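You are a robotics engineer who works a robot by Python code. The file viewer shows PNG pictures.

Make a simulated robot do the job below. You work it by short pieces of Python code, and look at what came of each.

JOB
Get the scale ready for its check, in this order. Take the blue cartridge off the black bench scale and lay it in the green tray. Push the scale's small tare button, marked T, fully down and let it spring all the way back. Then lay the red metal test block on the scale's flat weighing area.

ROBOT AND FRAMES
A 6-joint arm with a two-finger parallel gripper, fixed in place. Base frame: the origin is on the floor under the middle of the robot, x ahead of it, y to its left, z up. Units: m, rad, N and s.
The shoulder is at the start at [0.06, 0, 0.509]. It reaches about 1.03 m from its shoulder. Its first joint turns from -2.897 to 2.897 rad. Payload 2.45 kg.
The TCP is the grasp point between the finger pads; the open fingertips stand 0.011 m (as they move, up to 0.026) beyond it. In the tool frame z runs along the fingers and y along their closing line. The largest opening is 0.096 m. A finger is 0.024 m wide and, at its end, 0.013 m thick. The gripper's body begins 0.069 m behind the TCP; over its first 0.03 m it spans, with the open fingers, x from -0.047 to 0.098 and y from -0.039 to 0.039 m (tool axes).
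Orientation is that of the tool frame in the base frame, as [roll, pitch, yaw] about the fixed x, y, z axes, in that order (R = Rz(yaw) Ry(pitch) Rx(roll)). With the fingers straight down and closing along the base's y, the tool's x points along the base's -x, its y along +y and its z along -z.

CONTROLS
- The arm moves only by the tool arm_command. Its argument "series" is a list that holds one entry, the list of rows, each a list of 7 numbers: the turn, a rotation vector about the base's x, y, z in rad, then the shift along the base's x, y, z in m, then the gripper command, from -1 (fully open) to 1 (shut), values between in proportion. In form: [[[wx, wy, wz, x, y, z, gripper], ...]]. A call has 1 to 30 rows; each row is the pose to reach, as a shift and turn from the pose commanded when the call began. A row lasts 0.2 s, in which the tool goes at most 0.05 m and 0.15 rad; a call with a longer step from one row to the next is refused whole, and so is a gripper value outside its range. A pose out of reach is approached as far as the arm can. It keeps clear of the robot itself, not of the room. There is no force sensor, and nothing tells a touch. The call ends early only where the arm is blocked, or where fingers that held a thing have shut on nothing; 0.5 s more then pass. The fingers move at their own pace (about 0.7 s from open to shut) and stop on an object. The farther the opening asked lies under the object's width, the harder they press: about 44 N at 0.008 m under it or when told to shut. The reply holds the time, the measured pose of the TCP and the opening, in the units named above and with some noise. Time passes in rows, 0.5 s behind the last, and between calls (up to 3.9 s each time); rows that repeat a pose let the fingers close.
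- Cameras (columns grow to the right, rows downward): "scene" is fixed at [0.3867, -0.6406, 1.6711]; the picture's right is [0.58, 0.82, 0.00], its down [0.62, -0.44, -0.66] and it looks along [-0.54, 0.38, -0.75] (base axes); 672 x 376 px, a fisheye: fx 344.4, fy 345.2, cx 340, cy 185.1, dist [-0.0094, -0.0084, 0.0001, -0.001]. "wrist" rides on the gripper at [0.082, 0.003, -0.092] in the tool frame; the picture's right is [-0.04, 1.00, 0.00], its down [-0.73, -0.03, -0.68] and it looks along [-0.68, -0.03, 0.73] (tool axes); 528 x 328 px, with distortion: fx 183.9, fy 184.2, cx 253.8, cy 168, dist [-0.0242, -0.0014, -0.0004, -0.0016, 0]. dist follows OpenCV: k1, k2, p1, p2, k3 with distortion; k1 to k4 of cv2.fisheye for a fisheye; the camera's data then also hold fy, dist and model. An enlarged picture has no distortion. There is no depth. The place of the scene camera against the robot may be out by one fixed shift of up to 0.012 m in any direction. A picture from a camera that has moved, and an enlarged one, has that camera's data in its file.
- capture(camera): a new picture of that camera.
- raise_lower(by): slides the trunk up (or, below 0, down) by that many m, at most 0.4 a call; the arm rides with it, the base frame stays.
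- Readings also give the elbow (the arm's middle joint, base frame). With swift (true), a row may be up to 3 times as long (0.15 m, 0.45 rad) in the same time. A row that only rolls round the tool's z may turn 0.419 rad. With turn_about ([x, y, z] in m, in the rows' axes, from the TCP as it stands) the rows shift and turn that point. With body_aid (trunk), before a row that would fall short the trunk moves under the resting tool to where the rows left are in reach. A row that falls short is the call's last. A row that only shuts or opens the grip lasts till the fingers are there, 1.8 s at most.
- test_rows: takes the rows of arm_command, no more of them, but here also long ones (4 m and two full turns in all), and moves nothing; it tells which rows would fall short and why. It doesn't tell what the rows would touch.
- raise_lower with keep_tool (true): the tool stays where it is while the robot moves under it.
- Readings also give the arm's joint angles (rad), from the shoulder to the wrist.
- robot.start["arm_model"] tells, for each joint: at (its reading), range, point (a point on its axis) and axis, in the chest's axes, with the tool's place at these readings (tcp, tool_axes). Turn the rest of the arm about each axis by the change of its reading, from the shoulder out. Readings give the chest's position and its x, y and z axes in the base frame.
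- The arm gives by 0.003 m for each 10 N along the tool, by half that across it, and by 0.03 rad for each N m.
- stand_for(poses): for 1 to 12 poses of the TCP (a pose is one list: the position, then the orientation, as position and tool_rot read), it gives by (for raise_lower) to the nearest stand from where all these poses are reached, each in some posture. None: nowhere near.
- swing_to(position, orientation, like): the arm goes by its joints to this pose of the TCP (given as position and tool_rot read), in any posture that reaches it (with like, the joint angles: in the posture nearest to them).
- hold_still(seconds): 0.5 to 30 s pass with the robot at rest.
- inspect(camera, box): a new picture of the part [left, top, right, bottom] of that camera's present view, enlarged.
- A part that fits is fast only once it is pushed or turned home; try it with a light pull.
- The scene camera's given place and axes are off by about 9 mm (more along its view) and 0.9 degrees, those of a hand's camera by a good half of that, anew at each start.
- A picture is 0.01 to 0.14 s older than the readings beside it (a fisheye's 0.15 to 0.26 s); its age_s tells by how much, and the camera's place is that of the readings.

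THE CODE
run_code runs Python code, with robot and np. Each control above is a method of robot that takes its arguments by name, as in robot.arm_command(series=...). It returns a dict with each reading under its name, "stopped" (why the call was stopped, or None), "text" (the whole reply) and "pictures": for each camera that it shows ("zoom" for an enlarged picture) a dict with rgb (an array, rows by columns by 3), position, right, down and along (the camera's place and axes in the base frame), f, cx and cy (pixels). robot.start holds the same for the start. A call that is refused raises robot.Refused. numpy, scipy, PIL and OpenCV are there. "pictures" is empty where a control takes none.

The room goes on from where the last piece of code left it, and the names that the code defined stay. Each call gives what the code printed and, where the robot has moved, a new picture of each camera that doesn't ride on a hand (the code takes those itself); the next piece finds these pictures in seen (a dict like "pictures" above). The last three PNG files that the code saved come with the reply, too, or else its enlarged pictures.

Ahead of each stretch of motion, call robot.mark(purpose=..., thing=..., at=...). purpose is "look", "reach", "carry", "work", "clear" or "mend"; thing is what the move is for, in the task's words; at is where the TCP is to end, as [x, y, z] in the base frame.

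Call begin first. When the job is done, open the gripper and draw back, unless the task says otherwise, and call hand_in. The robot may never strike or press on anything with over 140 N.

Request:
begin()

```text
The code runs in /workdir/runs/start0.
time: 0.0
position: [0.3643, -0.0405, 0.8473]
tool_rot: [-3.141, -0.001, -3.141]
finger_gap: 0.0959
joint angles: [0.131, -0.216, 0.0, 1.504, 0.0, 1.854, -0.131]
elbow: [0.011, 0.0064, 0.9227]
trunk travel left (down, up): [-0.044, 0.106]
chest position: [0.0007, 0.0002, 0.5094]
chest axes: [[1.0, 0.0, 0.0], [0.0, 1.0, -0.0001], [0.0, 0.0001, 1.0]]
at 0 s; pictures: scene
```

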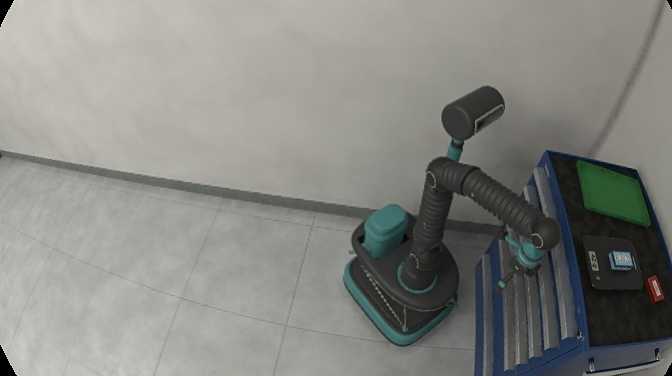

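```python
from PIL import Image
import json
print({k:v for k,v in robot.start.items() if k not in('pictures',)})
def save(p,name,scale=1):
    im=Image.fromarray(np.asarray(p['rgb']).astype(np.uint8))
    if scale!=1: im=im.resize((int(im.width*scale),int(im.height*scale)),Image.LANCZOS)
    im.save(name)
def meta(p): return {k:v for k,v in p.items() if k!='rgb'}
print(meta(robot.start['pictures']['scene']))
r=robot.inspect(camera='scene',box=[532,140,672,330]); z0=r['pictures']['zoom']; print(meta(z0), z0['rgb'].shape); save(z0,'z0.png')
r=robot.inspect(camera='scene',box=[575,225,672,315]); z1=r['pictures']['zoom']; print(meta(z1), z1['rgb'].shape); save(z1,'z1.png')
r=robot.capture(camera='wrist'); w0=r['pictures']['wrist']; print(meta(w0)); save(w0,'w0.png',2)
```

```text
{'stopped': None, 'text': 'time: 0.0\nposition: [0.3643, -0.0405, 0.8473]\ntool_rot: [-3.141, -0.001, -3.141]\nfinger_gap: 0.0959\njoint angles: [0.131, -0.216, 0.0, 1.504, 0.0, 1.854, -0.131]\nelbow: [0.011, 0.0064, 0.9227]\ntrunk travel left (down, up): [-0.044, 0.106]\nchest position: [0.0007, 0.0002, 0.5094]\nchest axes: [[1.0, 0.0, 0.0], [0.0, 1.0, -0.0001], [0.0, 0.0001, 1.0]]', 'time': 0.0, 'position': [0.3643, -0.0405, 0.8473], 'tool_rot': [-3.141, -0.001, -3.141], 'finger_gap': 0.0959, 'joint angles': [0.131, -0.216, 0.0, 1.504, 0.0, 1.854, -0.131], 'elbow': [0.011, 0.0064, 0.9227], 'trunk travel left (down, up)': [-0.044, 0.106], 'chest position': [0.0007, 0.0002, 0.5094], 'chest axes': [[1.0, 0.0, 0.0], [0.0, 1.0, -0.0001], [0.0, 0.0001, 1.0]], 'arm_model': {'at': [0.13142, -0.21729, 0.0, 1.50447, 0.0, 1.85441, -0.13142], 'range': [[-2.86234, 2.86234], [-1.46608, 2.05949], [0.0, 0.0], [0.03491, 2.56563], [-2.86234, 2.86234], [-2.00713, 2.00713], [-3.00197, 3.00197]], 'point': [[0.06, 0.0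, -0.1749], [0.06, 0.0, 0.0001], [0.0333, 0.0035, 0.1219], [0.0099, 0.0066, 0.4149], [0.1157, -0.0074, 0.4878], [0.3642, -0.0403, 0.5608], [0.3642, -0.0403, 0.4908]], 'axis': [[0.0, 0.0001, -1.0], [0.1311, 0.9914, 0.0001], [0.0, 0.0, 0.0], [0.1311, 0.9914, 0.0001], [0.9518, -0.1259, 0.2798], [0.1311, 0.9914, 0.0], [0.0, 0.0, -1.0]], 'slides': [False, False, False, False, False, False, False], 'tcp': [0.3643, -0.0403, 0.3392], 'tool_axes': [[-1.0, 0.0, 0.0], [0.0, 1.0, 0.0], [0.0, 0.0, -1.0]]}}
{'position': array([ 0.3867, -0.6406,  1.6711]), 'right': array([0.5778, 0.8162, 0.    ]), 'down': array([ 0.6156, -0.4358, -0.6567]), 'along': array([-0.536 ,  0.3794, -0.7542]), 'f': 344.4, 'cx': 340.0, 'cy': 185.1, 'fy': 345.2, 'dist': array([-0.0094, -0.0084,  0.0001, -0.001 ]), 'model': 'fisheye', 'age_s': 0.238}
{'position': array([ 0.3867, -0.6406,  1.6711]), 'right': array([0.5778, 0.8162, 0.    ]), 'down': array([ 0.6156, -0.4358, -0.6567]), 'along': array([-0.536 ,  0.3794, -0.7542]), 'f': 626.4, 'cx': -395.4, 'cy': 167.8, 'age_s': 0.238} (672, 672, 3)
{'position': array([ 0.3867, -0.6406,  1.6711]), 'right': array([0.5778, 0.8162, 0.    ]), 'down': array([ 0.6156, -0.4358, -0.6567]), 'along': array([-0.536 ,  0.3794, -0.7542]), 'f': 807.4, 'cx': -666.0, 'cy': 18.3, 'age_s': 0.238} (672, 672, 3)
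{'position': array([ 0.2813, -0.0361,  0.9401]), 'right': array([ 0.0403,  0.9992, -0.    ]), 'down': array([ 0.7327, -0.0295,  0.68  ]), 'along': array([ 0.6794, -0.0274, -0.7333]), 'f': 183.9, 'cx': 253.8, 'cy': 168.0, 'fy': 184.2, 'dist': array([-0.0242, -0.0014, -0.0004, -0.0016,  0.    ]), 'model': 'radial', 'age_s': 0.036}
at 0 s; pictures: z0.png, z1.png, w0.png
```

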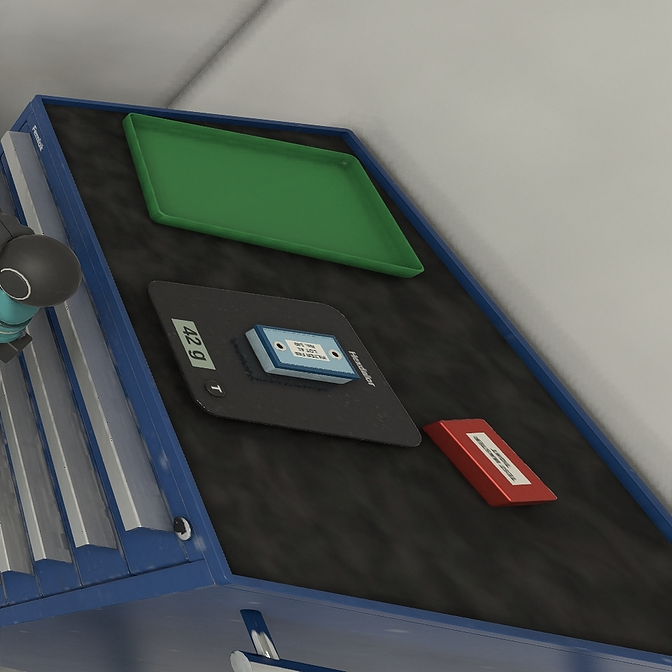

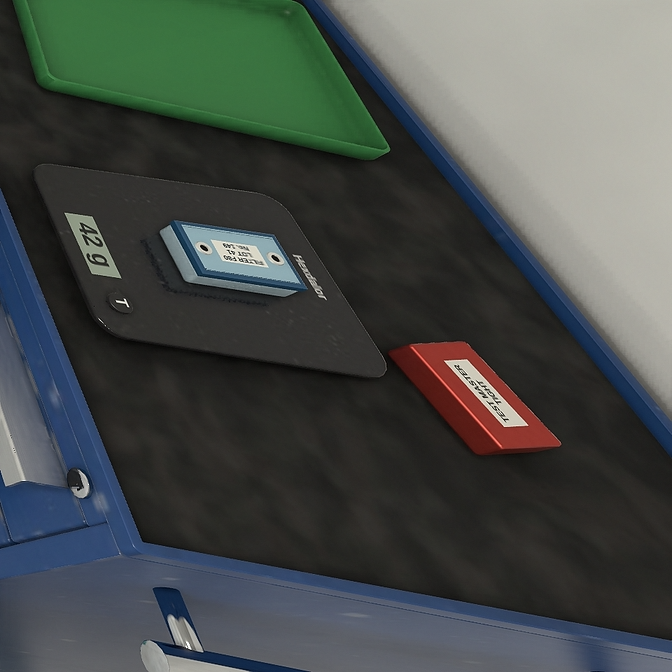

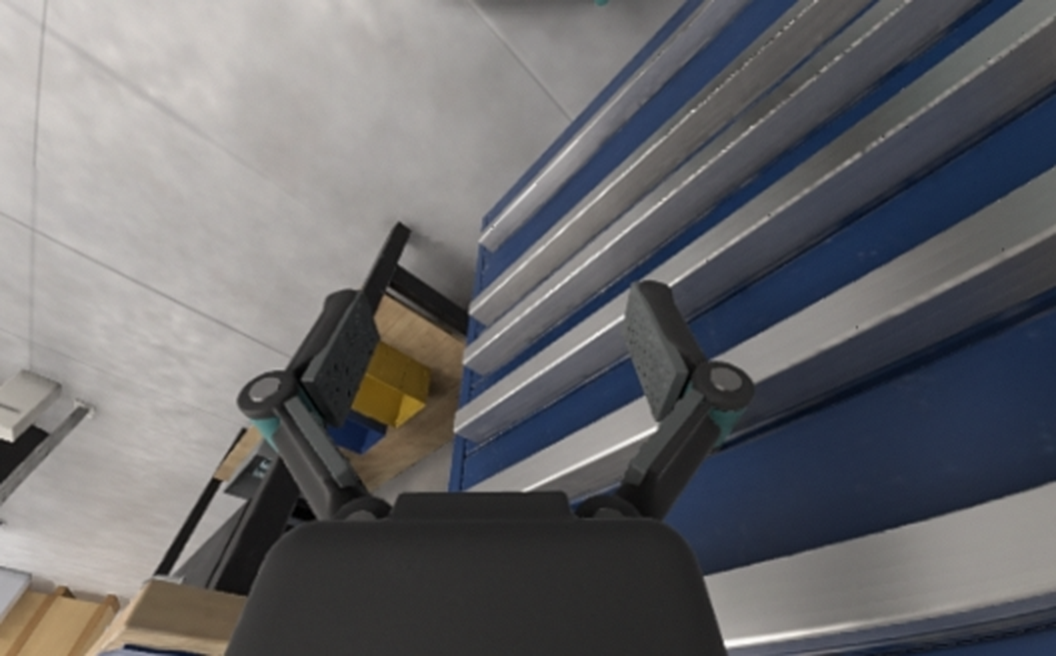

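```python
import cv2
from scipy.spatial.transform import Rotation as Rot
def ray(p,u,v):
    f=p['f']; fy=p.get('fy',f)
    K=np.array([[f,0,p['cx']],[0,fy,p['cy']],[0,0,1.]])
    pt=np.array([[[u,v]]],float)
    if p.get('model')=='fisheye': x,y=cv2.fisheye.undistortPoints(pt,K,np.array(p['dist'],float))[0,0]
    elif 'dist' in p and p['dist'] is not None: x,y=cv2.undistortPoints(pt,K,np.array(p['dist'],float))[0,0]
    else: x,y=(u-p['cx'])/f,(v-p['cy'])/fy
    d=x*np.array(p['right'])+y*np.array(p['down'])+np.array(p['along'])
    return np.array(p['position'],float),d/np.linalg.norm(d)
def onz(p,u,v,z):
    o,d=ray(p,u,v); return o+d*(z-o[2])/d[2]
def proj(p,P):
    P=np.atleast_2d(np.array(P,float))-np.array(p['position'])
    c=np.stack([P@np.array(p['right']),P@np.array(p['down']),P@np.array(p['along'])],1)
    f=p['f']; fy=p.get('fy',f)
    K=np.array([[f,0,p['cx']],[0,fy,p['cy']],[0,0,1.]])
    if p.get('model')=='fisheye': return cv2.fisheye.projectPoints(c[:,None,:],np.zeros(3),np.zeros(3),K,np.array(p['dist'],float))[0][:,0]
    D=np.array(p['dist'],float) if p.get('dist') is not None else np.zeros(5)
    return cv2.projectPoints(c[:,None,:],np.zeros(3),np.zeros(3),K,D)[0][:,0]
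def tri(rays):
    A=np.zeros((3,3));b=np.zeros(3)
    for o,d in rays:
        M=np.eye(3)-np.outer(d,d);A+=M;b+=M@o
    X=np.linalg.solve(A,b)
    return X,[float(np.linalg.norm(np.cross(X-o,d))) for o,d in rays]
np.set_printoptions(precision=4,suppress=True)
r=robot.inspect(camera='scene',box=[470,220,626,376]); z2=r['pictures']['zoom']; save(z2,'z2.png'); print(meta(z2))
r=robot.inspect(camera='wrist',box=[200,0,528,328]); z3=r['pictures']['zoom']; save(z3,'z3.png'); print(meta(z3),z3['rgb'].shape)
s0=robot.capture(camera='scene')['pictures']['scene']; save(s0,'s0.png',2)
```

```text
{'position': array([ 0.3867, -0.6406,  1.6711]), 'right': array([0.5778, 0.8162, 0.    ]), 'down': array([ 0.6156, -0.4358, -0.6567]), 'along': array([-0.536 ,  0.3794, -0.7542]), 'f': 707.5, 'cx': -282.1, 'cy': -19.6, 'age_s': 0.238}
{'position': array([ 0.2813, -0.0361,  0.9401]), 'right': array([ 0.0403,  0.9992, -0.    ]), 'down': array([ 0.7327, -0.0295,  0.68  ]), 'along': array([ 0.6794, -0.0274, -0.7333]), 'f': 161.8, 'cx': 249.7, 'cy': 168.0, 'age_s': 0.036} (328, 528, 3)
at 0 s; pictures: z2.png, z3.png, s0.png
```

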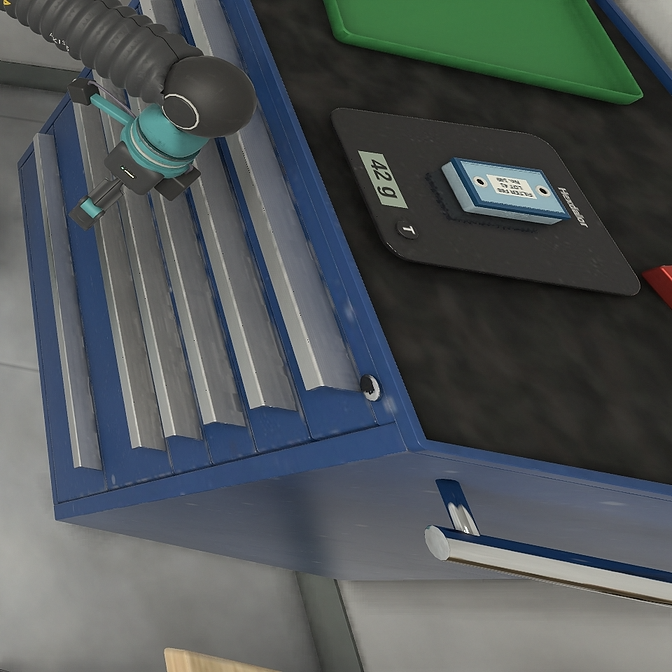

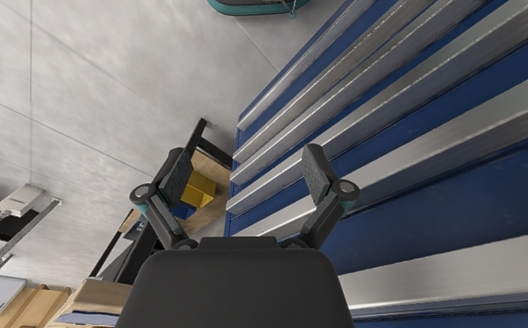

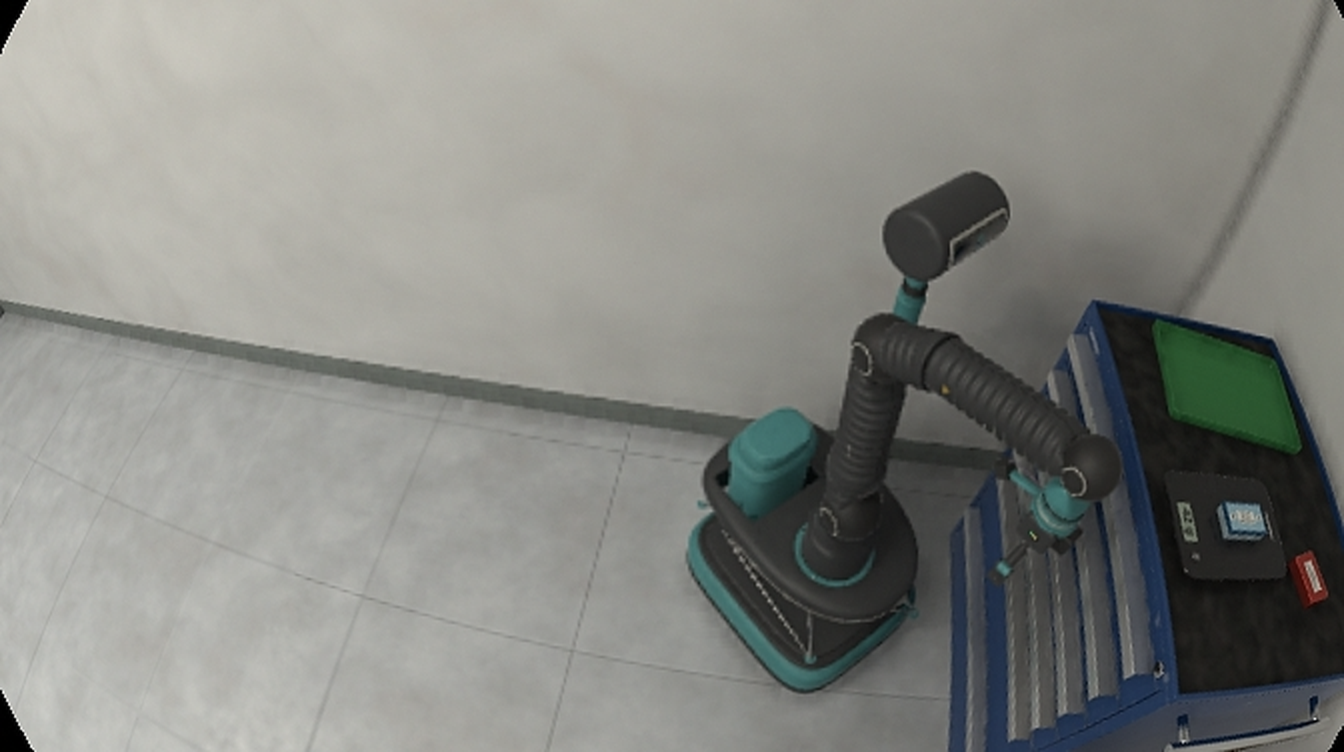

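```python
W=[(483,218),(480,242),(470,313),(464,363),(456,432)]
S=[(56,519),(76,467),(133,447),(167,435),(205,423)]
for w,s in zip(W,S):
    print(tri([ray(w0,w[0]/2-.25,w[1]/2-.25),ray(z2,*s)]))
for z in [0.85,0.9,0.95,1.0,1.05,1.1]:
    print(z,onz(z2,412,450,z),onz(z0,38,96,z),onz(z0,350,130,z))
```

```text
(array([ 0.6421, -0.1088,  0.1534]), [0.0032739431618063895, 0.003273943161806426])
(array([ 0.5871, -0.1007,  0.3607]), [0.006162661861365102, 0.0061626618613651])
(array([ 0.5857, -0.102 ,  0.5585]), [0.0044081826760407955, 0.004408182676040889])
(array([ 0.5855, -0.1014,  0.6503]), [0.003571218525213591, 0.003571218525213504])
(array([ 0.5865, -0.1019,  0.74  ]), [0.004202193142152325, 0.0042021931421523315])
0.85 [ 0.6899 -0.0259  0.85  ] [0.1366 0.5616 0.85  ] [0.5182 0.9416 0.85  ]
0.9 [ 0.6714 -0.0634  0.9   ] [0.1518 0.4884 0.9   ] [0.5102 0.8453 0.9   ]
0.95 [ 0.653  -0.1008  0.95  ] [0.1671 0.4152 0.95  ] [0.5022 0.7489 0.95  ]
1.0 [ 0.6345 -0.1382  1.    ] [0.1823 0.342  1.    ] [0.4942 0.6526 1.    ]
1.05 [ 0.6161 -0.1757  1.05  ] [0.1975 0.2688 1.05  ] [0.4862 0.5562 1.05  ]
1.1 [ 0.5976 -0.2131  1.1   ] [0.2128 0.1956 1.1   ] [0.4781 0.4599 1.1   ]
at 0 s; pictures: none, as the robot has not moved
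```

```python
def ortho(p,z,xr,yr,res=0.001,grid=0.05):
    xs=np.arange(xr[1],xr[0],-res); ys=np.arange(yr[1],yr[0],-res)
    X,Y=np.meshgrid(xs,ys,indexing='ij')
    uv=proj(p,np.stack([X.ravel(),Y.ravel(),np.full(X.size,z)],1)).reshape(*X.shape,2).astype(np.float32)
    im=cv2.remap(np.asarray(p['rgb']).astype(np.uint8),uv[...,0],uv[...,1],cv2.INTER_CUBIC)
    im=np.ascontiguousarray((255*(im/255.)**0.7).astype(np.uint8))
    if grid:
        ov=im.copy()
        for x in np.arange(np.ceil(xr[0]/grid)*grid,xr[1],grid):
            i=int(round((xr[1]-x)/res)); cv2.line(ov,(0,i),(im.shape[1],i),(255,255,0),1); cv2.putText(im,'%.2f'%x,(2,i-2),0,0.4,(255,255,0),1);cv2.putText(ov,'%.2f'%x,(2,i-2),0,0.4,(255,255,0),1)
        for y in np.arange(np.ceil(yr[0]/grid)*grid,yr[1],grid):
            j=int(round((yr[1]-y)/res)); cv2.line(ov,(j,0),(j,im.shape[0]),(255,255,0),1); cv2.putText(im,'%.2f'%y,(j+2,12),0,0.4,(255,255,0),1);cv2.putText(ov,'%.2f'%y,(j+2,12),0,0.4,(255,255,0),1)
        im=cv2.addWeighted(im,0.75,ov,0.25,0)
    return im
Image.fromarray(ortho(z0,0.965,(0.1,0.95),(-0.15,0.75))).save('o.png')
r=robot.inspect(camera='scene',box=[580,230,648,298]); z4=r['pictures']['zoom']; save(z4,'z4.png',1.5); print(meta(z4))
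r=robot.inspect(camera='scene',box=[628,265,672,309]); z5=r['pictures']['zoom']; save(z5,'z5.png',1.5); print(meta(z5))
```

```text
{'position': array([ 0.3867, -0.6406,  1.6711]), 'right': array([0.5778, 0.8162, 0.    ]), 'down': array([ 0.6156, -0.4358, -0.6567]), 'along': array([-0.536 ,  0.3794, -0.7542]), 'f': 1305.6, 'cx': -1112.0, 'cy': -94.1, 'age_s': 0.238}
{'position': array([ 0.3867, -0.6406,  1.6711]), 'right': array([0.5778, 0.8162, 0.    ]), 'down': array([ 0.6156, -0.4358, -0.6567]), 'along': array([-0.536 ,  0.3794, -0.7542]), 'f': 1405.7, 'cx': -1634.3, 'cy': -319.5, 'age_s': 0.238}
at 0 s; pictures: o.png, z4.png, z5.png
```

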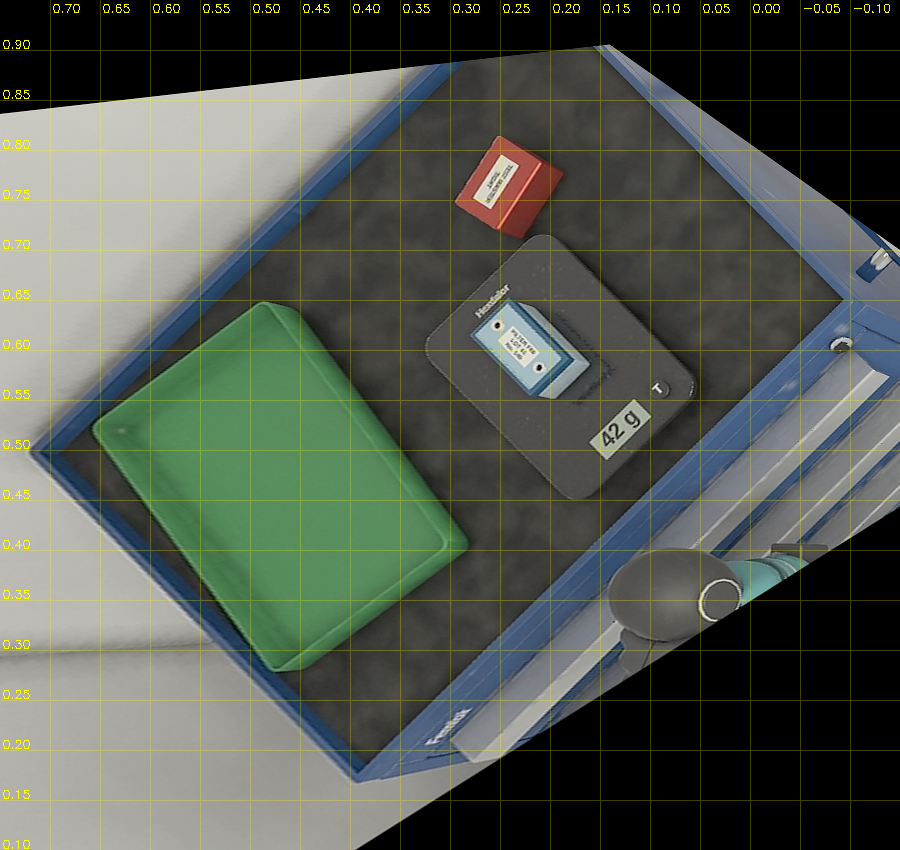

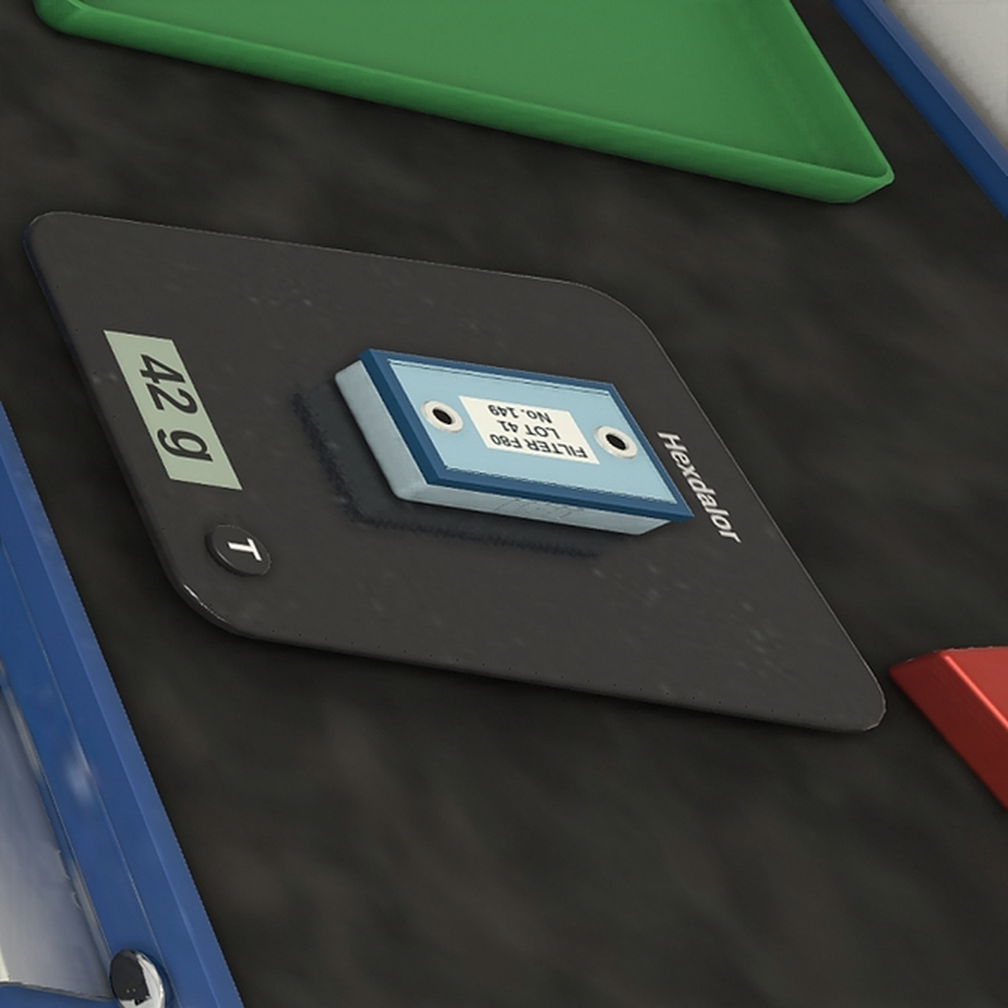

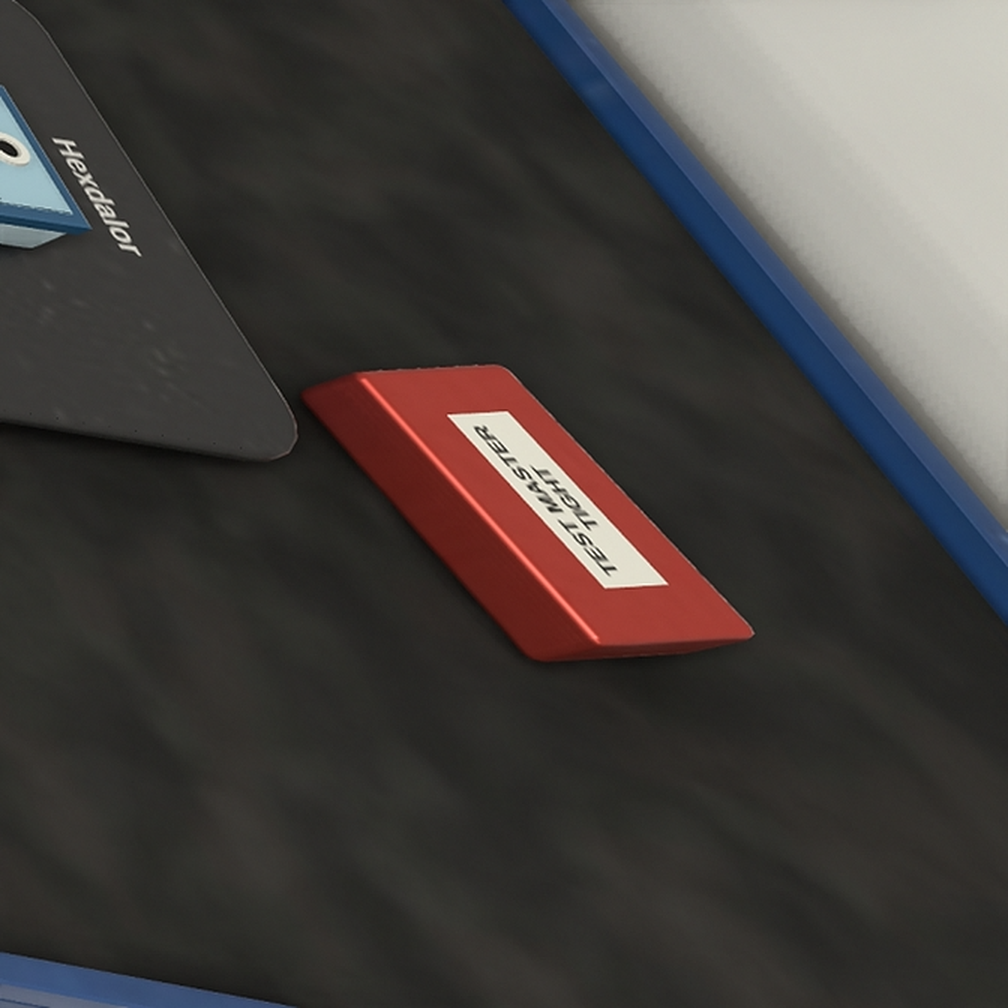

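```python
from scipy.optimize import least_squares
AM=robot.start['arm_model']; IDX=[0,1,3,4,5,6]
LO=np.array([AM['range'][i][0] for i in IDX]);HI=np.array([AM['range'][i][1] for i in IDX])
def fk(q6,cz=0.6154,pts=False):
    R=np.eye(3);t=np.zeros(3);P=[]
    for k,i in enumerate(IDX):
        a=np.array(AM['axis'][i]);a=a/np.linalg.norm(a);p=np.array(AM['point'][i])
        P.append(R@p+t+[0,0,cz])
        Ri=Rot.from_rotvec(a*(q6[k]-AM['at'][i])).as_matrix()
        t=R@(p-Ri@p)+t;R=R@Ri
    pos=R@np.array(AM['tcp'])+t+[0,0,cz];Rt=R@np.array(AM['tool_axes']).T
    return (pos,Rt,P) if pts else (pos,Rt)
def ik(pos,Rm,q0,cz=0.6154):
    def f(q):
        p,R=fk(q,cz);return np.r_[p-pos,0.3*Rot.from_matrix(R@Rm.T).as_rotvec()]
    s=least_squares(f,np.clip(q0,LO+1e-3,HI-1e-3),bounds=(LO,HI));return s.x,float(np.linalg.norm(s.fun))
R0=np.diag([-1.,1,-1])
def ori(az,tilt,roll=0):
    # fingers lean by tilt toward azimuth az; roll 0: camera under/behind, 180: camera on top
    return (Rot.from_euler('z',az,degrees=True)*Rot.from_euler('y',-tilt,degrees=True)*Rot.from_euler('z',roll,degrees=True)).as_matrix()@R0
qs=np.array([AM['at'][i] for i in IDX])
def wd(pos,Rm,cz=0.6154): return np.linalg.norm(np.array(pos)-0.2216*Rm[:,2]-[0.06,0,cz])
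for name,pos,o in [('cart',[0.585,0.173,1.01],(45,25,0)),('cart up',[0.56,0.15,1.07],(45,25,0)),('tray',[0.43,0.43,0.99],(55,25,0)),('tray up',[0.41,0.40,1.06],(55,25,0)),('btn',[0.55,0.07,1.015],(10,15,0)),('btn',[0.55,0.07,1.015],(10,15,90)),
   ('blk',[0.74,0.232,0.985],(-34,55,180)),('blk',[0.74,0.232,0.985],(-34,60,180)),('blk2',[0.745,0.207,0.985],(56,45,180)),('blk2',[0.745,0.207,0.985],(56,50,180)),('put',[0.58,0.19,1.01],(-34,57,180))]:
    Rm=ori(*o)
    for q0 in ([ -0.3,0.5,0.8,0,1.5,0],[-0.3,0.5,0.8,0,1.5,2.5],[-0.3,0.5,0.8,0,1.5,-2.5]):
        q,e=ik(np.array(pos),Rm,q0)
        if e<0.02: print(name,o,q,round(e,4),round(wd(pos,Rm),3))
```

```text
cart (45, 25, 0) [-0.2288  0.2513  0.8716  0.2258  1.64   -0.4977] 0.0 0.759
cart (45, 25, 0) [-0.2288  0.2513  0.8716  0.2258  1.64   -0.4977] 0.0 0.759
cart (45, 25, 0) [-0.2288  0.2513  0.8716  0.2258  1.64   -0.4977] 0.0 0.759
cart up (45, 25, 0) [-0.1909  0.32    0.5689  0.2507  1.8749 -0.4733] 0.0 0.79
cart up (45, 25, 0) [-0.1909  0.32    0.5689  0.2507  1.8749 -0.4733] 0.0 0.79
cart up (45, 25, 0) [-0.1909  0.32    0.5689  0.2507  1.8749 -0.4733] 0.0 0.79
tray (55, 25, 0) [-0.8407  0.2254  0.9678  0.0504  1.5149 -0.1109] 0.0 0.746
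tray (55, 25, 0) [-0.8407  0.2254  0.9678  0.0504  1.5149 -0.1109] 0.0 0.746
tray (55, 25, 0) [-0.8407  0.2254  0.9678  0.0504  1.5149 -0.1109] 0.0 0.746
tray up (55, 25, 0) [-0.8291  0.2669  0.6877  0.0562  1.7538 -0.1085] 0.0 0.78
tray up (55, 25, 0) [-0.8291  0.2669  0.6877  0.0562  1.7538 -0.1085] 0.0 0.78
tray up (55, 25, 0) [-0.8291  0.2669  0.6877  0.0562  1.7538 -0.1085] 0.0 0.78
btn (10, 15, 0) [-0.1378  0.1822  0.912   0.0097  1.7857 -0.0334] 0.0 0.754
btn (10, 15, 0) [-0.1378  0.1822  0.912   0.0097  1.7857 -0.0334] 0.0 0.754
btn (10, 15, 0) [-0.1378  0.1822  0.912   0.0097  1.7857 -0.0334] 0.0 0.754
btn (10, 15, 90) [-0.1376  0.1826  0.9114  0.0098  1.786  -1.6044] 0.0 0.754
btn (10, 15, 90) [-0.1376  0.1826  0.9114  0.0098  1.786  -1.6044] 0.0 0.754
blk (-34, 55, 180) [-0.5622  0.6975  0.4219 -0.8486  1.5237 -2.1727] 0.0 0.799
blk (-34, 55, 180) [-0.5622  0.6975  0.4219 -0.8486  1.5237 -2.1727] 0.0 0.799
blk (-34, 60, 180) [-0.5775  0.612   0.6272 -0.94    1.4141 -2.0621] 0.0 0.786
blk (-34, 60, 180) [-0.5775  0.612   0.6272 -0.94    1.4141 -2.0621] 0.0 0.786
blk2 (56, 45, 180) [-0.1286  0.6608  0.3998  0.5607  1.5084  2.4258] 0.0 0.8
blk2 (56, 45, 180) [-0.1286  0.6608  0.3998  0.5607  1.5084  2.4258] 0.0 0.8
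blk2 (56, 50, 180) [-0.112   0.5496  0.6452  0.6419  1.343   2.3278] 0.0 0.784
blk2 (56, 50, 180) [-0.112   0.5496  0.6452  0.6419  1.343   2.3278] 0.0 0.784
put (-34, 57, 180) [-0.6768  0.1436  1.2442 -0.9435  1.4253 -1.8907] 0.0 0.697
put (-34, 57, 180) [-0.6768  0.1436  1.2442 -0.9435  1.4253 -1.8907] 0.0 0.697
at 0 s; pictures: none, as the robot has not moved
```

```python
r=robot.inspect(camera='scene',box=[488,220,563,295]); z6=r['pictures']['zoom']; print(meta(z6))
im=np.ascontiguousarray((255*(z6['rgb']/255.)**0.7).astype(np.uint8))
im=cv2.resize(im,None,fx=1.5,fy=1.5,interpolation=cv2.INTER_CUBIC)
P0=np.array(robot.start['position'])
for t in [(0,0,0),(0,0.048,0.011),(0,-0.048,0.011),(0.082,0.003,-0.092),(-0.047,0,-0.069),(-0.047,0,-0.099),(0,0,-0.2216)]:
    uv=proj(z6,P0+R0@np.array(t))[0]*1.5; cv2.circle(im,tuple(int(a) for a in uv),3,(255,0,0),-1)
Image.fromarray(im).save('z6.png')
```

```text
{'position': array([ 0.3867, -0.6406,  1.6711]), 'right': array([0.5778, 0.8162, 0.    ]), 'down': array([ 0.6156, -0.4358, -0.6567]), 'along': array([-0.536 ,  0.3794, -0.7542]), 'f': 1994.9, 'cx': -919.9, 'cy': -163.7, 'age_s': 0.238}
at 0 s; pictures: z6.png
```

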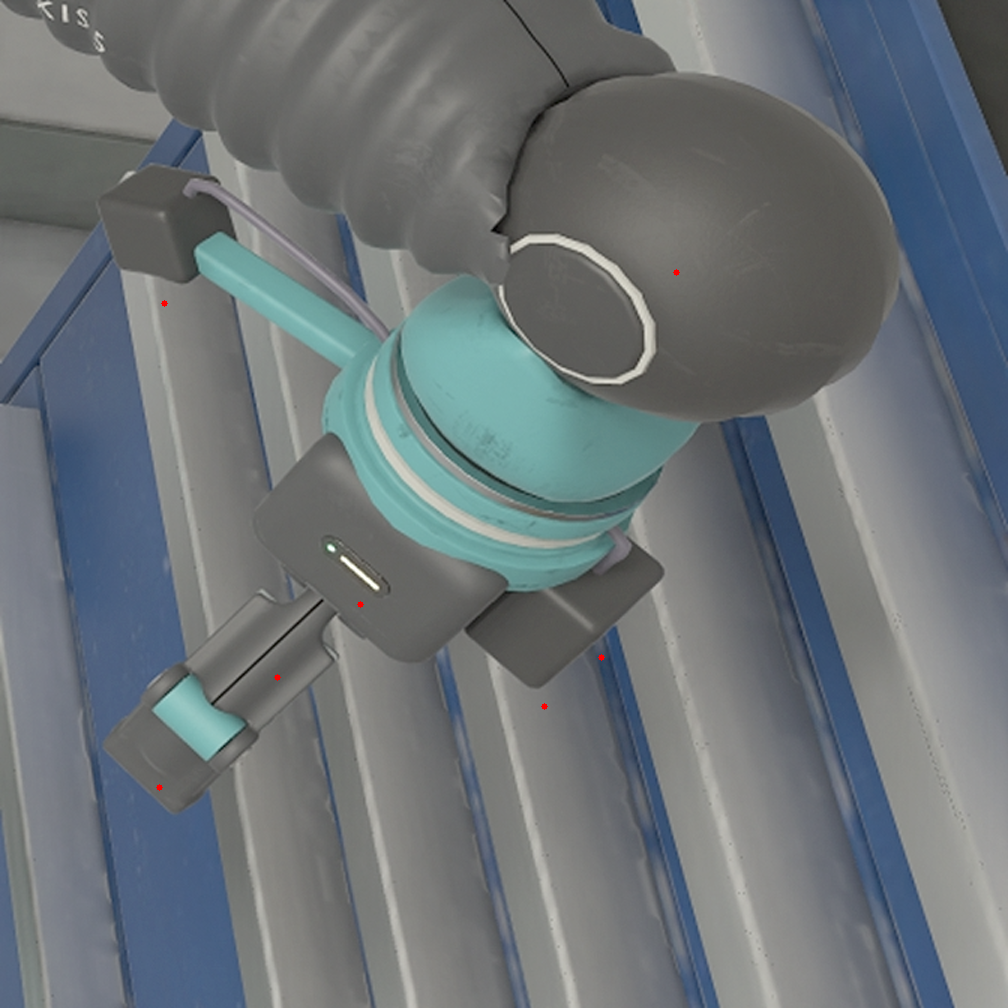

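```python
from scipy.interpolate import CubicSpline, PchipInterpolator
from scipy.spatial.transform import Slerp
cmd={'p':np.array([0.3643,-0.0403,0.8478]),'o':np.array([0.,0,0]),'g':-1.0}
def gval(w): return float(np.clip(1-2*w/0.096,-1,1))
def plan(wps,vmax=0.035,wmax=0.12,start=None,nmin=3):
    # wps: list of (pos,(az,tilt,roll),grip); smooth path with eased ends
    s0=start or cmd
    X=np.array([np.r_[s0['p'],s0['o'],s0['g']]]+[np.r_[p,o,g] for p,o,g in wps],float)
    def cost(a,b):
        return max(np.linalg.norm(a[:3]-b[:3])/vmax,Rot.from_matrix(ori(*a[3:6])@ori(*b[3:6]).T).magnitude()/wmax,1e-6)
    t=np.r_[0,np.cumsum([cost(X[i],X[i+1]) for i in range(len(X)-1)])]
    sp=PchipInterpolator(t,X)
    tt=np.linspace(0,t[-1],300);Y=sp(tt)
    c=np.r_[0,np.cumsum([cost(Y[i],Y[i+1]) for i in range(299)])]
    n=max(nmin,int(np.ceil(c[-1]+2)))
    w=np.array([min(1,(i+1)/2.5,(n-i)/3.0) for i in range(n)]);u=np.cumsum(w)/w.sum()*c[-1]
    return sp(np.interp(u,c,tt))
def rows_of(Y,start=None):
    s0=start or cmd;Rs=ori(*s0['o'])
    return [[float(a) for a in np.r_[Rot.from_matrix(ori(*y[3:6])@Rs.T).as_rotvec(),y[:3]-s0['p'],np.clip(y[6],-1,1)]] for y in Y]
def hand_pts(y):
    Rm=ori(*y[3:6]);w=(1-y[6])*0.048
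    L=[(sx*0.012,sy*(w/2+0.013),0.024) for sx in(-1,1) for sy in(-1,1)]+[(x,sy*0.039,z) for x in(-0.047,0.098) for sy in(-1,1) for z in(-0.069,)]
    return y[:3]+np.array(L)@Rm.T
def check(Y,q0=None,cz=0.6154):
    q=np.array(q0 if q0 is not None else qnow)
    for y in Y:
        q,e=ik(y[:3],ori(*y[3:6]),q,cz);H=hand_pts(y)
        print(np.round(y,3),'q',np.round(q,2),'e%.4f wd%.3f'%(e,wd(y[:3],ori(*y[3:6]),cz)),'tip z %.3f'%H[:4,2].min(),'body',np.round(H[4:][H[4:,2].argmin()],3))
def show(r):
    global qnow,last
    last=r;qnow=np.array(r['joint angles'])[IDX]
    Rm=Rot.from_euler('xyz',r['tool_rot']).as_matrix()
    print('stopped',r['stopped'],'t',r['time'],'pos',r['position'],'err',np.array(r['position'])-cmd['p'],'roterr',Rot.from_matrix(Rm@ori(*cmd['o']).T).as_rotvec(),'gap',r['finger_gap'],'q',qnow,'chest',r['chest position'],r['trunk travel left (down, up)'])
def go(Y):
    r=robot.arm_command(series=[rows_of(Y)])
    cmd['p']=Y[-1][:3].copy();cmd['o']=Y[-1][3:6].copy();cmd['g']=float(Y[-1][6])
    show(r)
    if r['stopped']: print(r['text'])
    return r
qnow=qs
st={'p':cmd['p']+[0,0,0.105],'o':cmd['o'],'g':-1.0}
Y=plan([((0.385,-0.02,1.04),(15,16,0),-1),((0.45,0.04,1.10),(38,26,0),-1)],start=st)
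check(Y)
```

```text
[ 0.365 -0.039  0.964  1.471  2.178  0.    -1.   ] q [ 0.13 -0.23  1.48  0.01  1.85 -0.16] e0.0000 wd0.644 tip z 0.940 body [ 0.266 -0.081  1.03 ]
[ 0.368 -0.036  0.987  4.645  6.366  0.    -1.   ] q [ 0.13 -0.23  1.43  0.02  1.84 -0.21] e0.0000 wd0.657 tip z 0.962 body [ 0.267 -0.084  1.045]
[ 0.375 -0.03   1.013  9.089 11.201  0.    -1.   ] q [ 0.13 -0.23  1.36  0.06  1.83 -0.27] e0.0000 wd0.674 tip z 0.987 body [ 0.273 -0.086  1.062]
[ 0.383 -0.021  1.037 14.131 15.404  0.    -1.   ] q [ 0.13 -0.21  1.28  0.1   1.82 -0.34] e0.0000 wd0.689 tip z 1.010 body [ 0.284 -0.087  1.077]
[ 0.395 -0.011  1.057 19.697 18.892  0.    -1.   ] q [ 0.13 -0.18  1.21  0.15  1.82 -0.41] e0.0000 wd0.705 tip z 1.030 body [ 0.3   -0.086  1.09 ]
[ 0.411  0.004  1.074 25.551 21.871  0.    -1.   ] q [ 0.11 -0.14  1.12  0.21  1.83 -0.47] e0.0000 wd0.720 tip z 1.047 body [ 0.322 -0.082  1.102]
[ 0.429  0.021  1.089 31.665 24.269  0.    -1.   ] q [ 0.09 -0.08  1.03  0.26  1.84 -0.53] e0.0000 wd0.736 tip z 1.062 body [ 0.35  -0.074  1.111]
[ 0.443  0.034  1.097 35.867 25.502  0.    -1.   ] q [ 0.07 -0.04  0.96  0.29  1.86 -0.56] e0.0000 wd0.747 tip z 1.070 body [ 0.37  -0.067  1.117]
[ 0.45  0.04  1.1  38.   26.    0.   -1.  ] q [ 0.06 -0.01  0.92  0.31  1.87 -0.58] e0.0000 wd0.752 tip z 1.073 body [ 0.381 -0.064  1.119]
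at 0 s; pictures: none, as the robot has not moved
```

```python
robot.mark(purpose='reach',thing='blue cartridge',at=[0.585,0.175,1.01])
r=robot.raise_lower(by=0.105); cmd['p']=cmd['p']+[0,0,0.105]; show(r)
if not r['stopped'] and np.linalg.norm(np.array(r['position'])-cmd['p'])<0.005:
    r=go(plan([((0.385,-0.02,1.04),(15,16,0),-1),((0.45,0.04,1.10),(38,26,0),-1)]))
    w1=robot.capture(camera='wrist')['pictures']['wrist']; print(meta(w1)); save(w1,'w1.png',2)
```

```text
stopped None t 1.9 pos [0.364, -0.0403, 0.953] err [-0.0003  0.      0.0002] roterr [-0.0006  0.001   0.0006] gap 0.0959 q [ 0.131 -0.216  1.504  0.     1.855 -0.131] chest [0.0005, -0.0008, 0.6133] [-0.149, 0.001]
stopped None t 4.1 pos [0.4483, 0.0394, 1.1] err [-0.0017 -0.0006  0.    ] roterr [-0.0007  0.0017  0.0006] gap 0.0959 q [ 0.066 -0.009  0.909  0.314  1.881 -0.579] chest [0.0005, -0.0008, 0.6133] [-0.149, 0.001]
{'position': array([ 0.3565, -0.0264,  1.1469]), 'right': array([-0.5891,  0.8078,  0.0214]), 'down': array([0.3052, 0.198 , 0.9315]), 'along': array([ 0.7482,  0.5553, -0.3632]), 'f': 183.9, 'cx': 253.8, 'cy': 168.0, 'fy': 184.2, 'dist': array([-0.0242, -0.0014, -0.0004, -0.0016,  0.    ]), 'model': 'radial', 'age_s': 0.031}
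at 4 s; pictures: scene, w1.png
```

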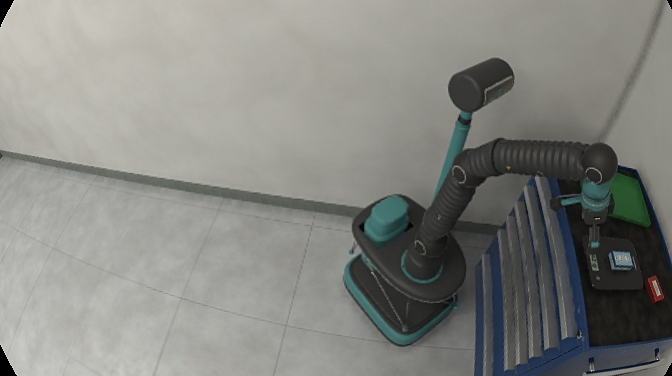

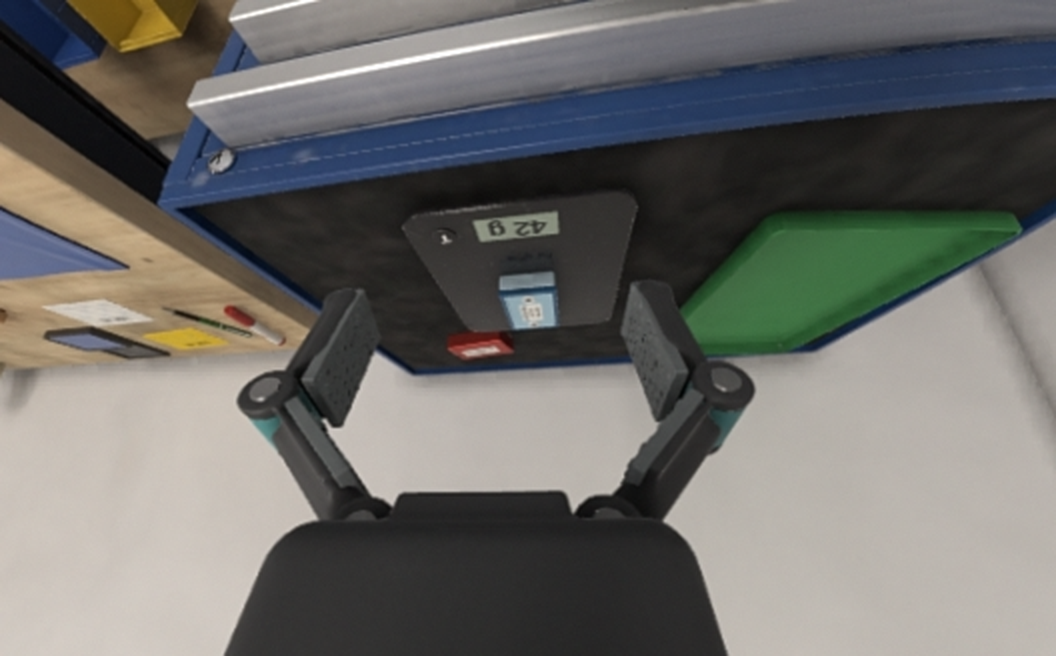

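```python
def zoom(cam,box,name,scale=2,gamma=0.8):
    r=robot.inspect(camera=cam,box=box); p=r['pictures']['zoom']
    p['tcp']=r.get('position');p['rot']=r.get('tool_rot')
    q=dict(p);q['rgb']=255*(p['rgb']/255.)**gamma;save(q,name,scale);print(name,meta(p),p['rgb'].shape);return p
a1=zoom('wrist',[195,88,325,190],'a1.png')
a2=zoom('wrist',[210,130,298,185],'a2.png')
a3=zoom('scene',[560,195,630,265],'a3.png',1.5)
```

```text
a1.png {'position': array([ 0.3565, -0.0264,  1.1469]), 'right': array([-0.5891,  0.8078,  0.0214]), 'down': array([0.3052, 0.198 , 0.9315]), 'along': array([ 0.7482,  0.5553, -0.3632]), 'f': 588.1, 'cx': 243.2, 'cy': 257.7, 'age_s': 0.031, 'tcp': None, 'rot': None} (328, 528, 3)
a2.png {'position': array([ 0.3565, -0.0264,  1.1469]), 'right': array([-0.5891,  0.8078,  0.0214]), 'down': array([0.3052, 0.198 , 0.9315]), 'along': array([ 0.7482,  0.5553, -0.3632]), 'f': 1097.0, 'cx': 262.5, 'cy': 227.0, 'age_s': 0.031, 'tcp': None, 'rot': None} (328, 528, 3)
a3.png {'position': array([ 0.3867, -0.6406,  1.6711]), 'right': array([0.5778, 0.8162, 0.    ]), 'down': array([ 0.6156, -0.4358, -0.6567]), 'along': array([-0.536 ,  0.3794, -0.7542]), 'f': 1566.8, 'cx': -1172.6, 'cy': 56.2, 'age_s': 0.233, 'tcp': None, 'rot': None} (672, 672, 3)
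at 4 s; pictures: a1.png, a2.png, a3.png
```

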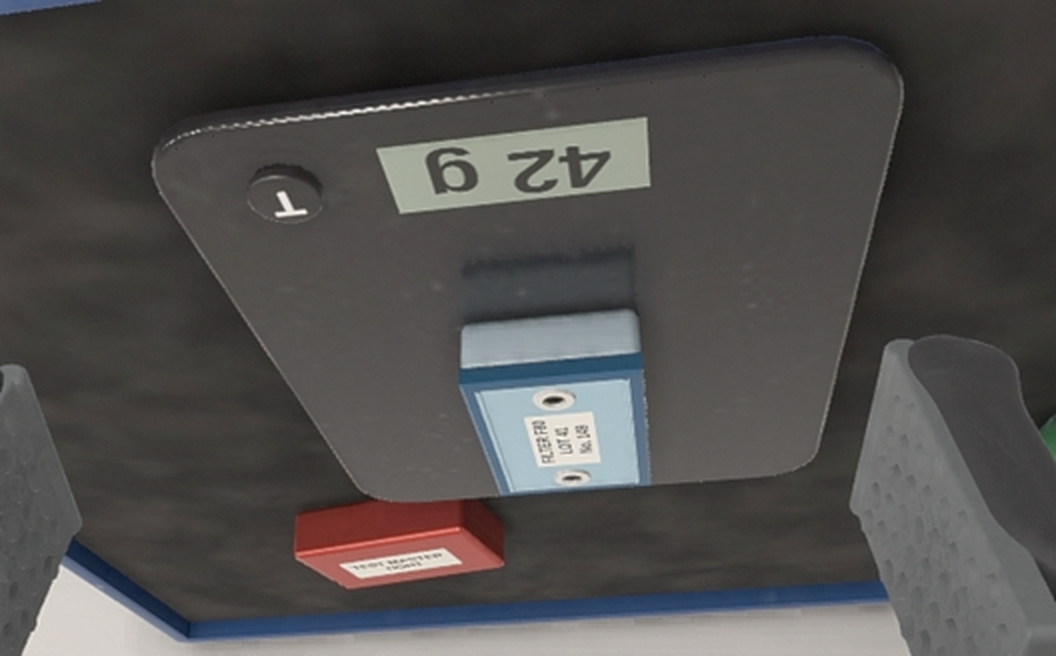

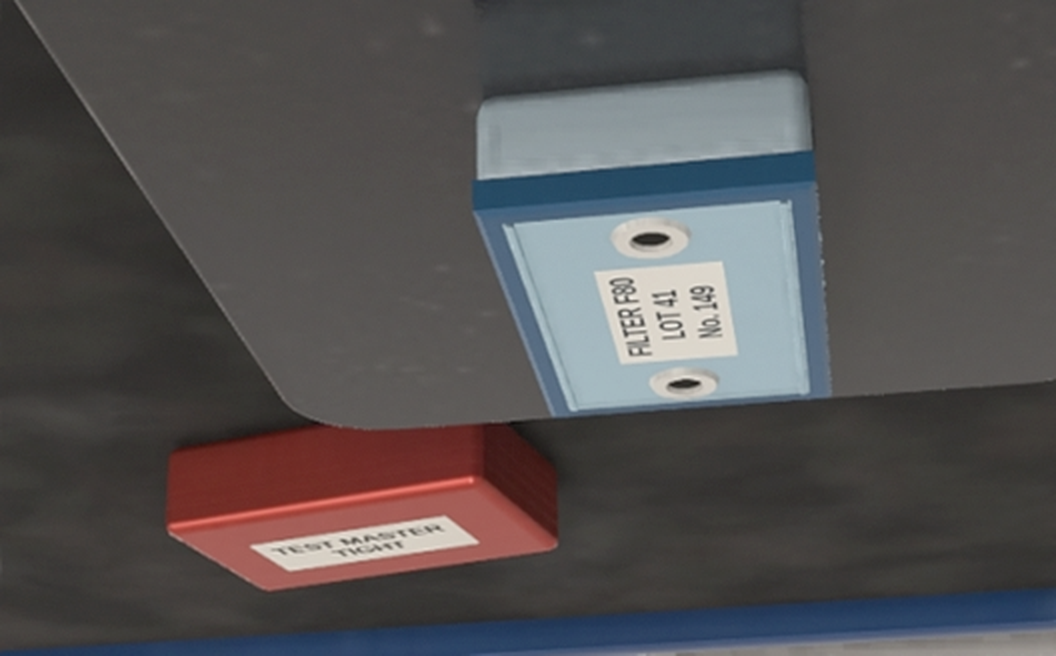

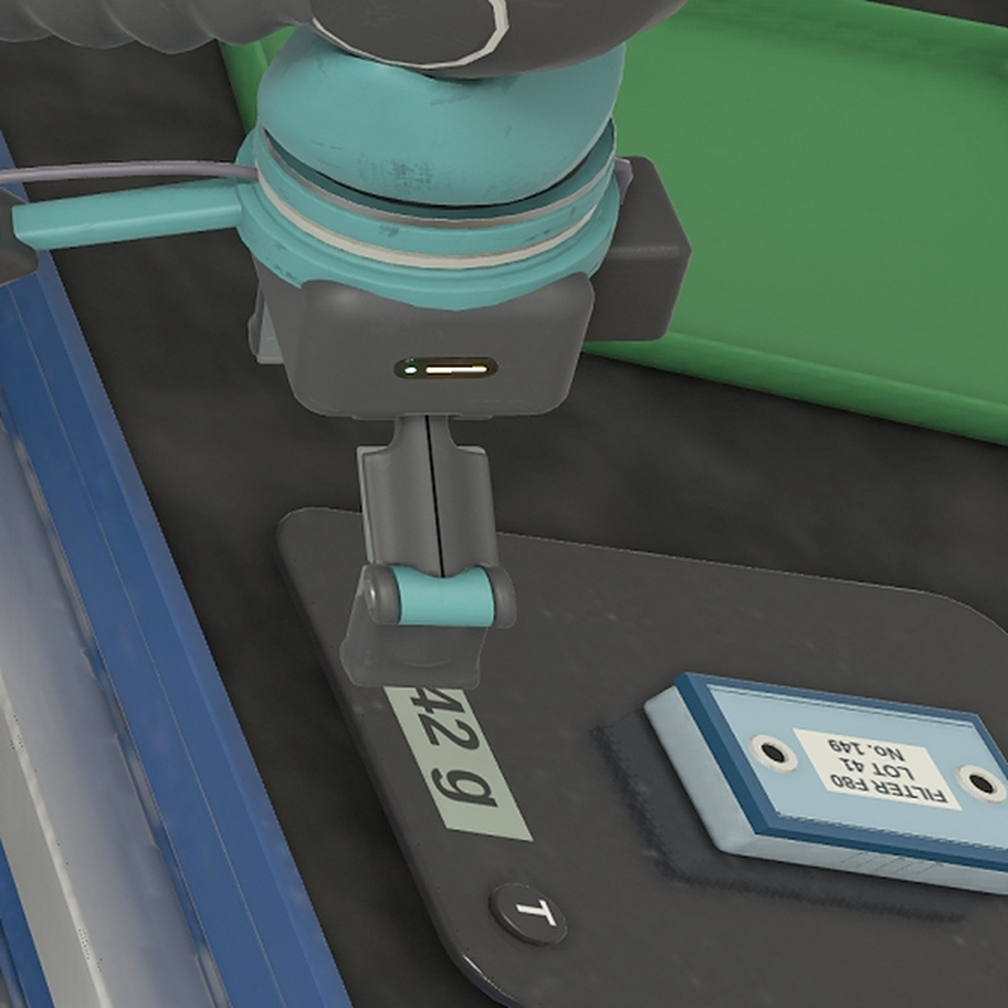

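```python
a4=zoom('wrist',[105,135,215,225],'a4.png',gamma=0.7)
a5=zoom('wrist',[285,130,395,220],'a5.png',gamma=0.7)
a6=zoom('wrist',[330,80,528,200],'a6.png')
T1=(np.array(last['position']),Rot.from_euler('xyz',last['tool_rot']).as_matrix())
for nm,p in(('a4',a4),('a5',a5)):
    for t in [(sx*0.012,(-1 if nm=='a4' else 1)*0.048,0.011) for sx in(-1,1)]:
        print(nm,t,proj(p,T1[0]+T1[1]@np.array(t))*2)
print(T1[1].T@(w1['position']-T1[0]),T1[1].T@w1['right'],T1[1].T@w1['down'],T1[1].T@w1['along'])
```

```text
a4.png {'position': array([ 0.3565, -0.0264,  1.1469]), 'right': array([-0.5891,  0.8078,  0.0214]), 'down': array([0.3052, 0.198 , 0.9315]), 'along': array([ 0.7482,  0.5553, -0.3632]), 'f': 661.4, 'cx': 605.5, 'cy': 119.9, 'age_s': 0.031, 'tcp': None, 'rot': None} (328, 528, 3)
a5.png {'position': array([ 0.3565, -0.0264,  1.1469]), 'right': array([-0.5891,  0.8078,  0.0214]), 'down': array([0.3052, 0.198 , 0.9315]), 'along': array([ 0.7482,  0.5553, -0.3632]), 'f': 659.4, 'cx': -50.8, 'cy': 138.2, 'age_s': 0.031, 'tcp': None, 'rot': None} (328, 528, 3)
a6.png {'position': array([ 0.3565, -0.0264,  1.1469]), 'right': array([-0.5891,  0.8078,  0.0214]), 'down': array([0.3052, 0.198 , 0.9315]), 'along': array([ 0.7482,  0.5553, -0.3632]), 'f': 431.3, 'cx': -180.1, 'cy': 236.0, 'age_s': 0.031, 'tcp': None, 'rot': None} (328, 528, 3)
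a4 (-0.012, -0.048, 0.011) [[742.3729 241.6276]]
a4 (0.012, -0.048, 0.011) [[670.2603  53.2062]]
a5 (-0.012, 0.048, 0.011) [[344.5735 249.1174]]
a5 (0.012, 0.048, 0.011) [[394.3519  53.7943]]
[ 0.081   0.0048 -0.0915] [-0.0395  0.9992 -0.004 ] [-0.7328 -0.0316 -0.6797] [-0.6793 -0.0238  0.7335]
at 4 s; pictures: a4.png, a5.png, a6.png
```

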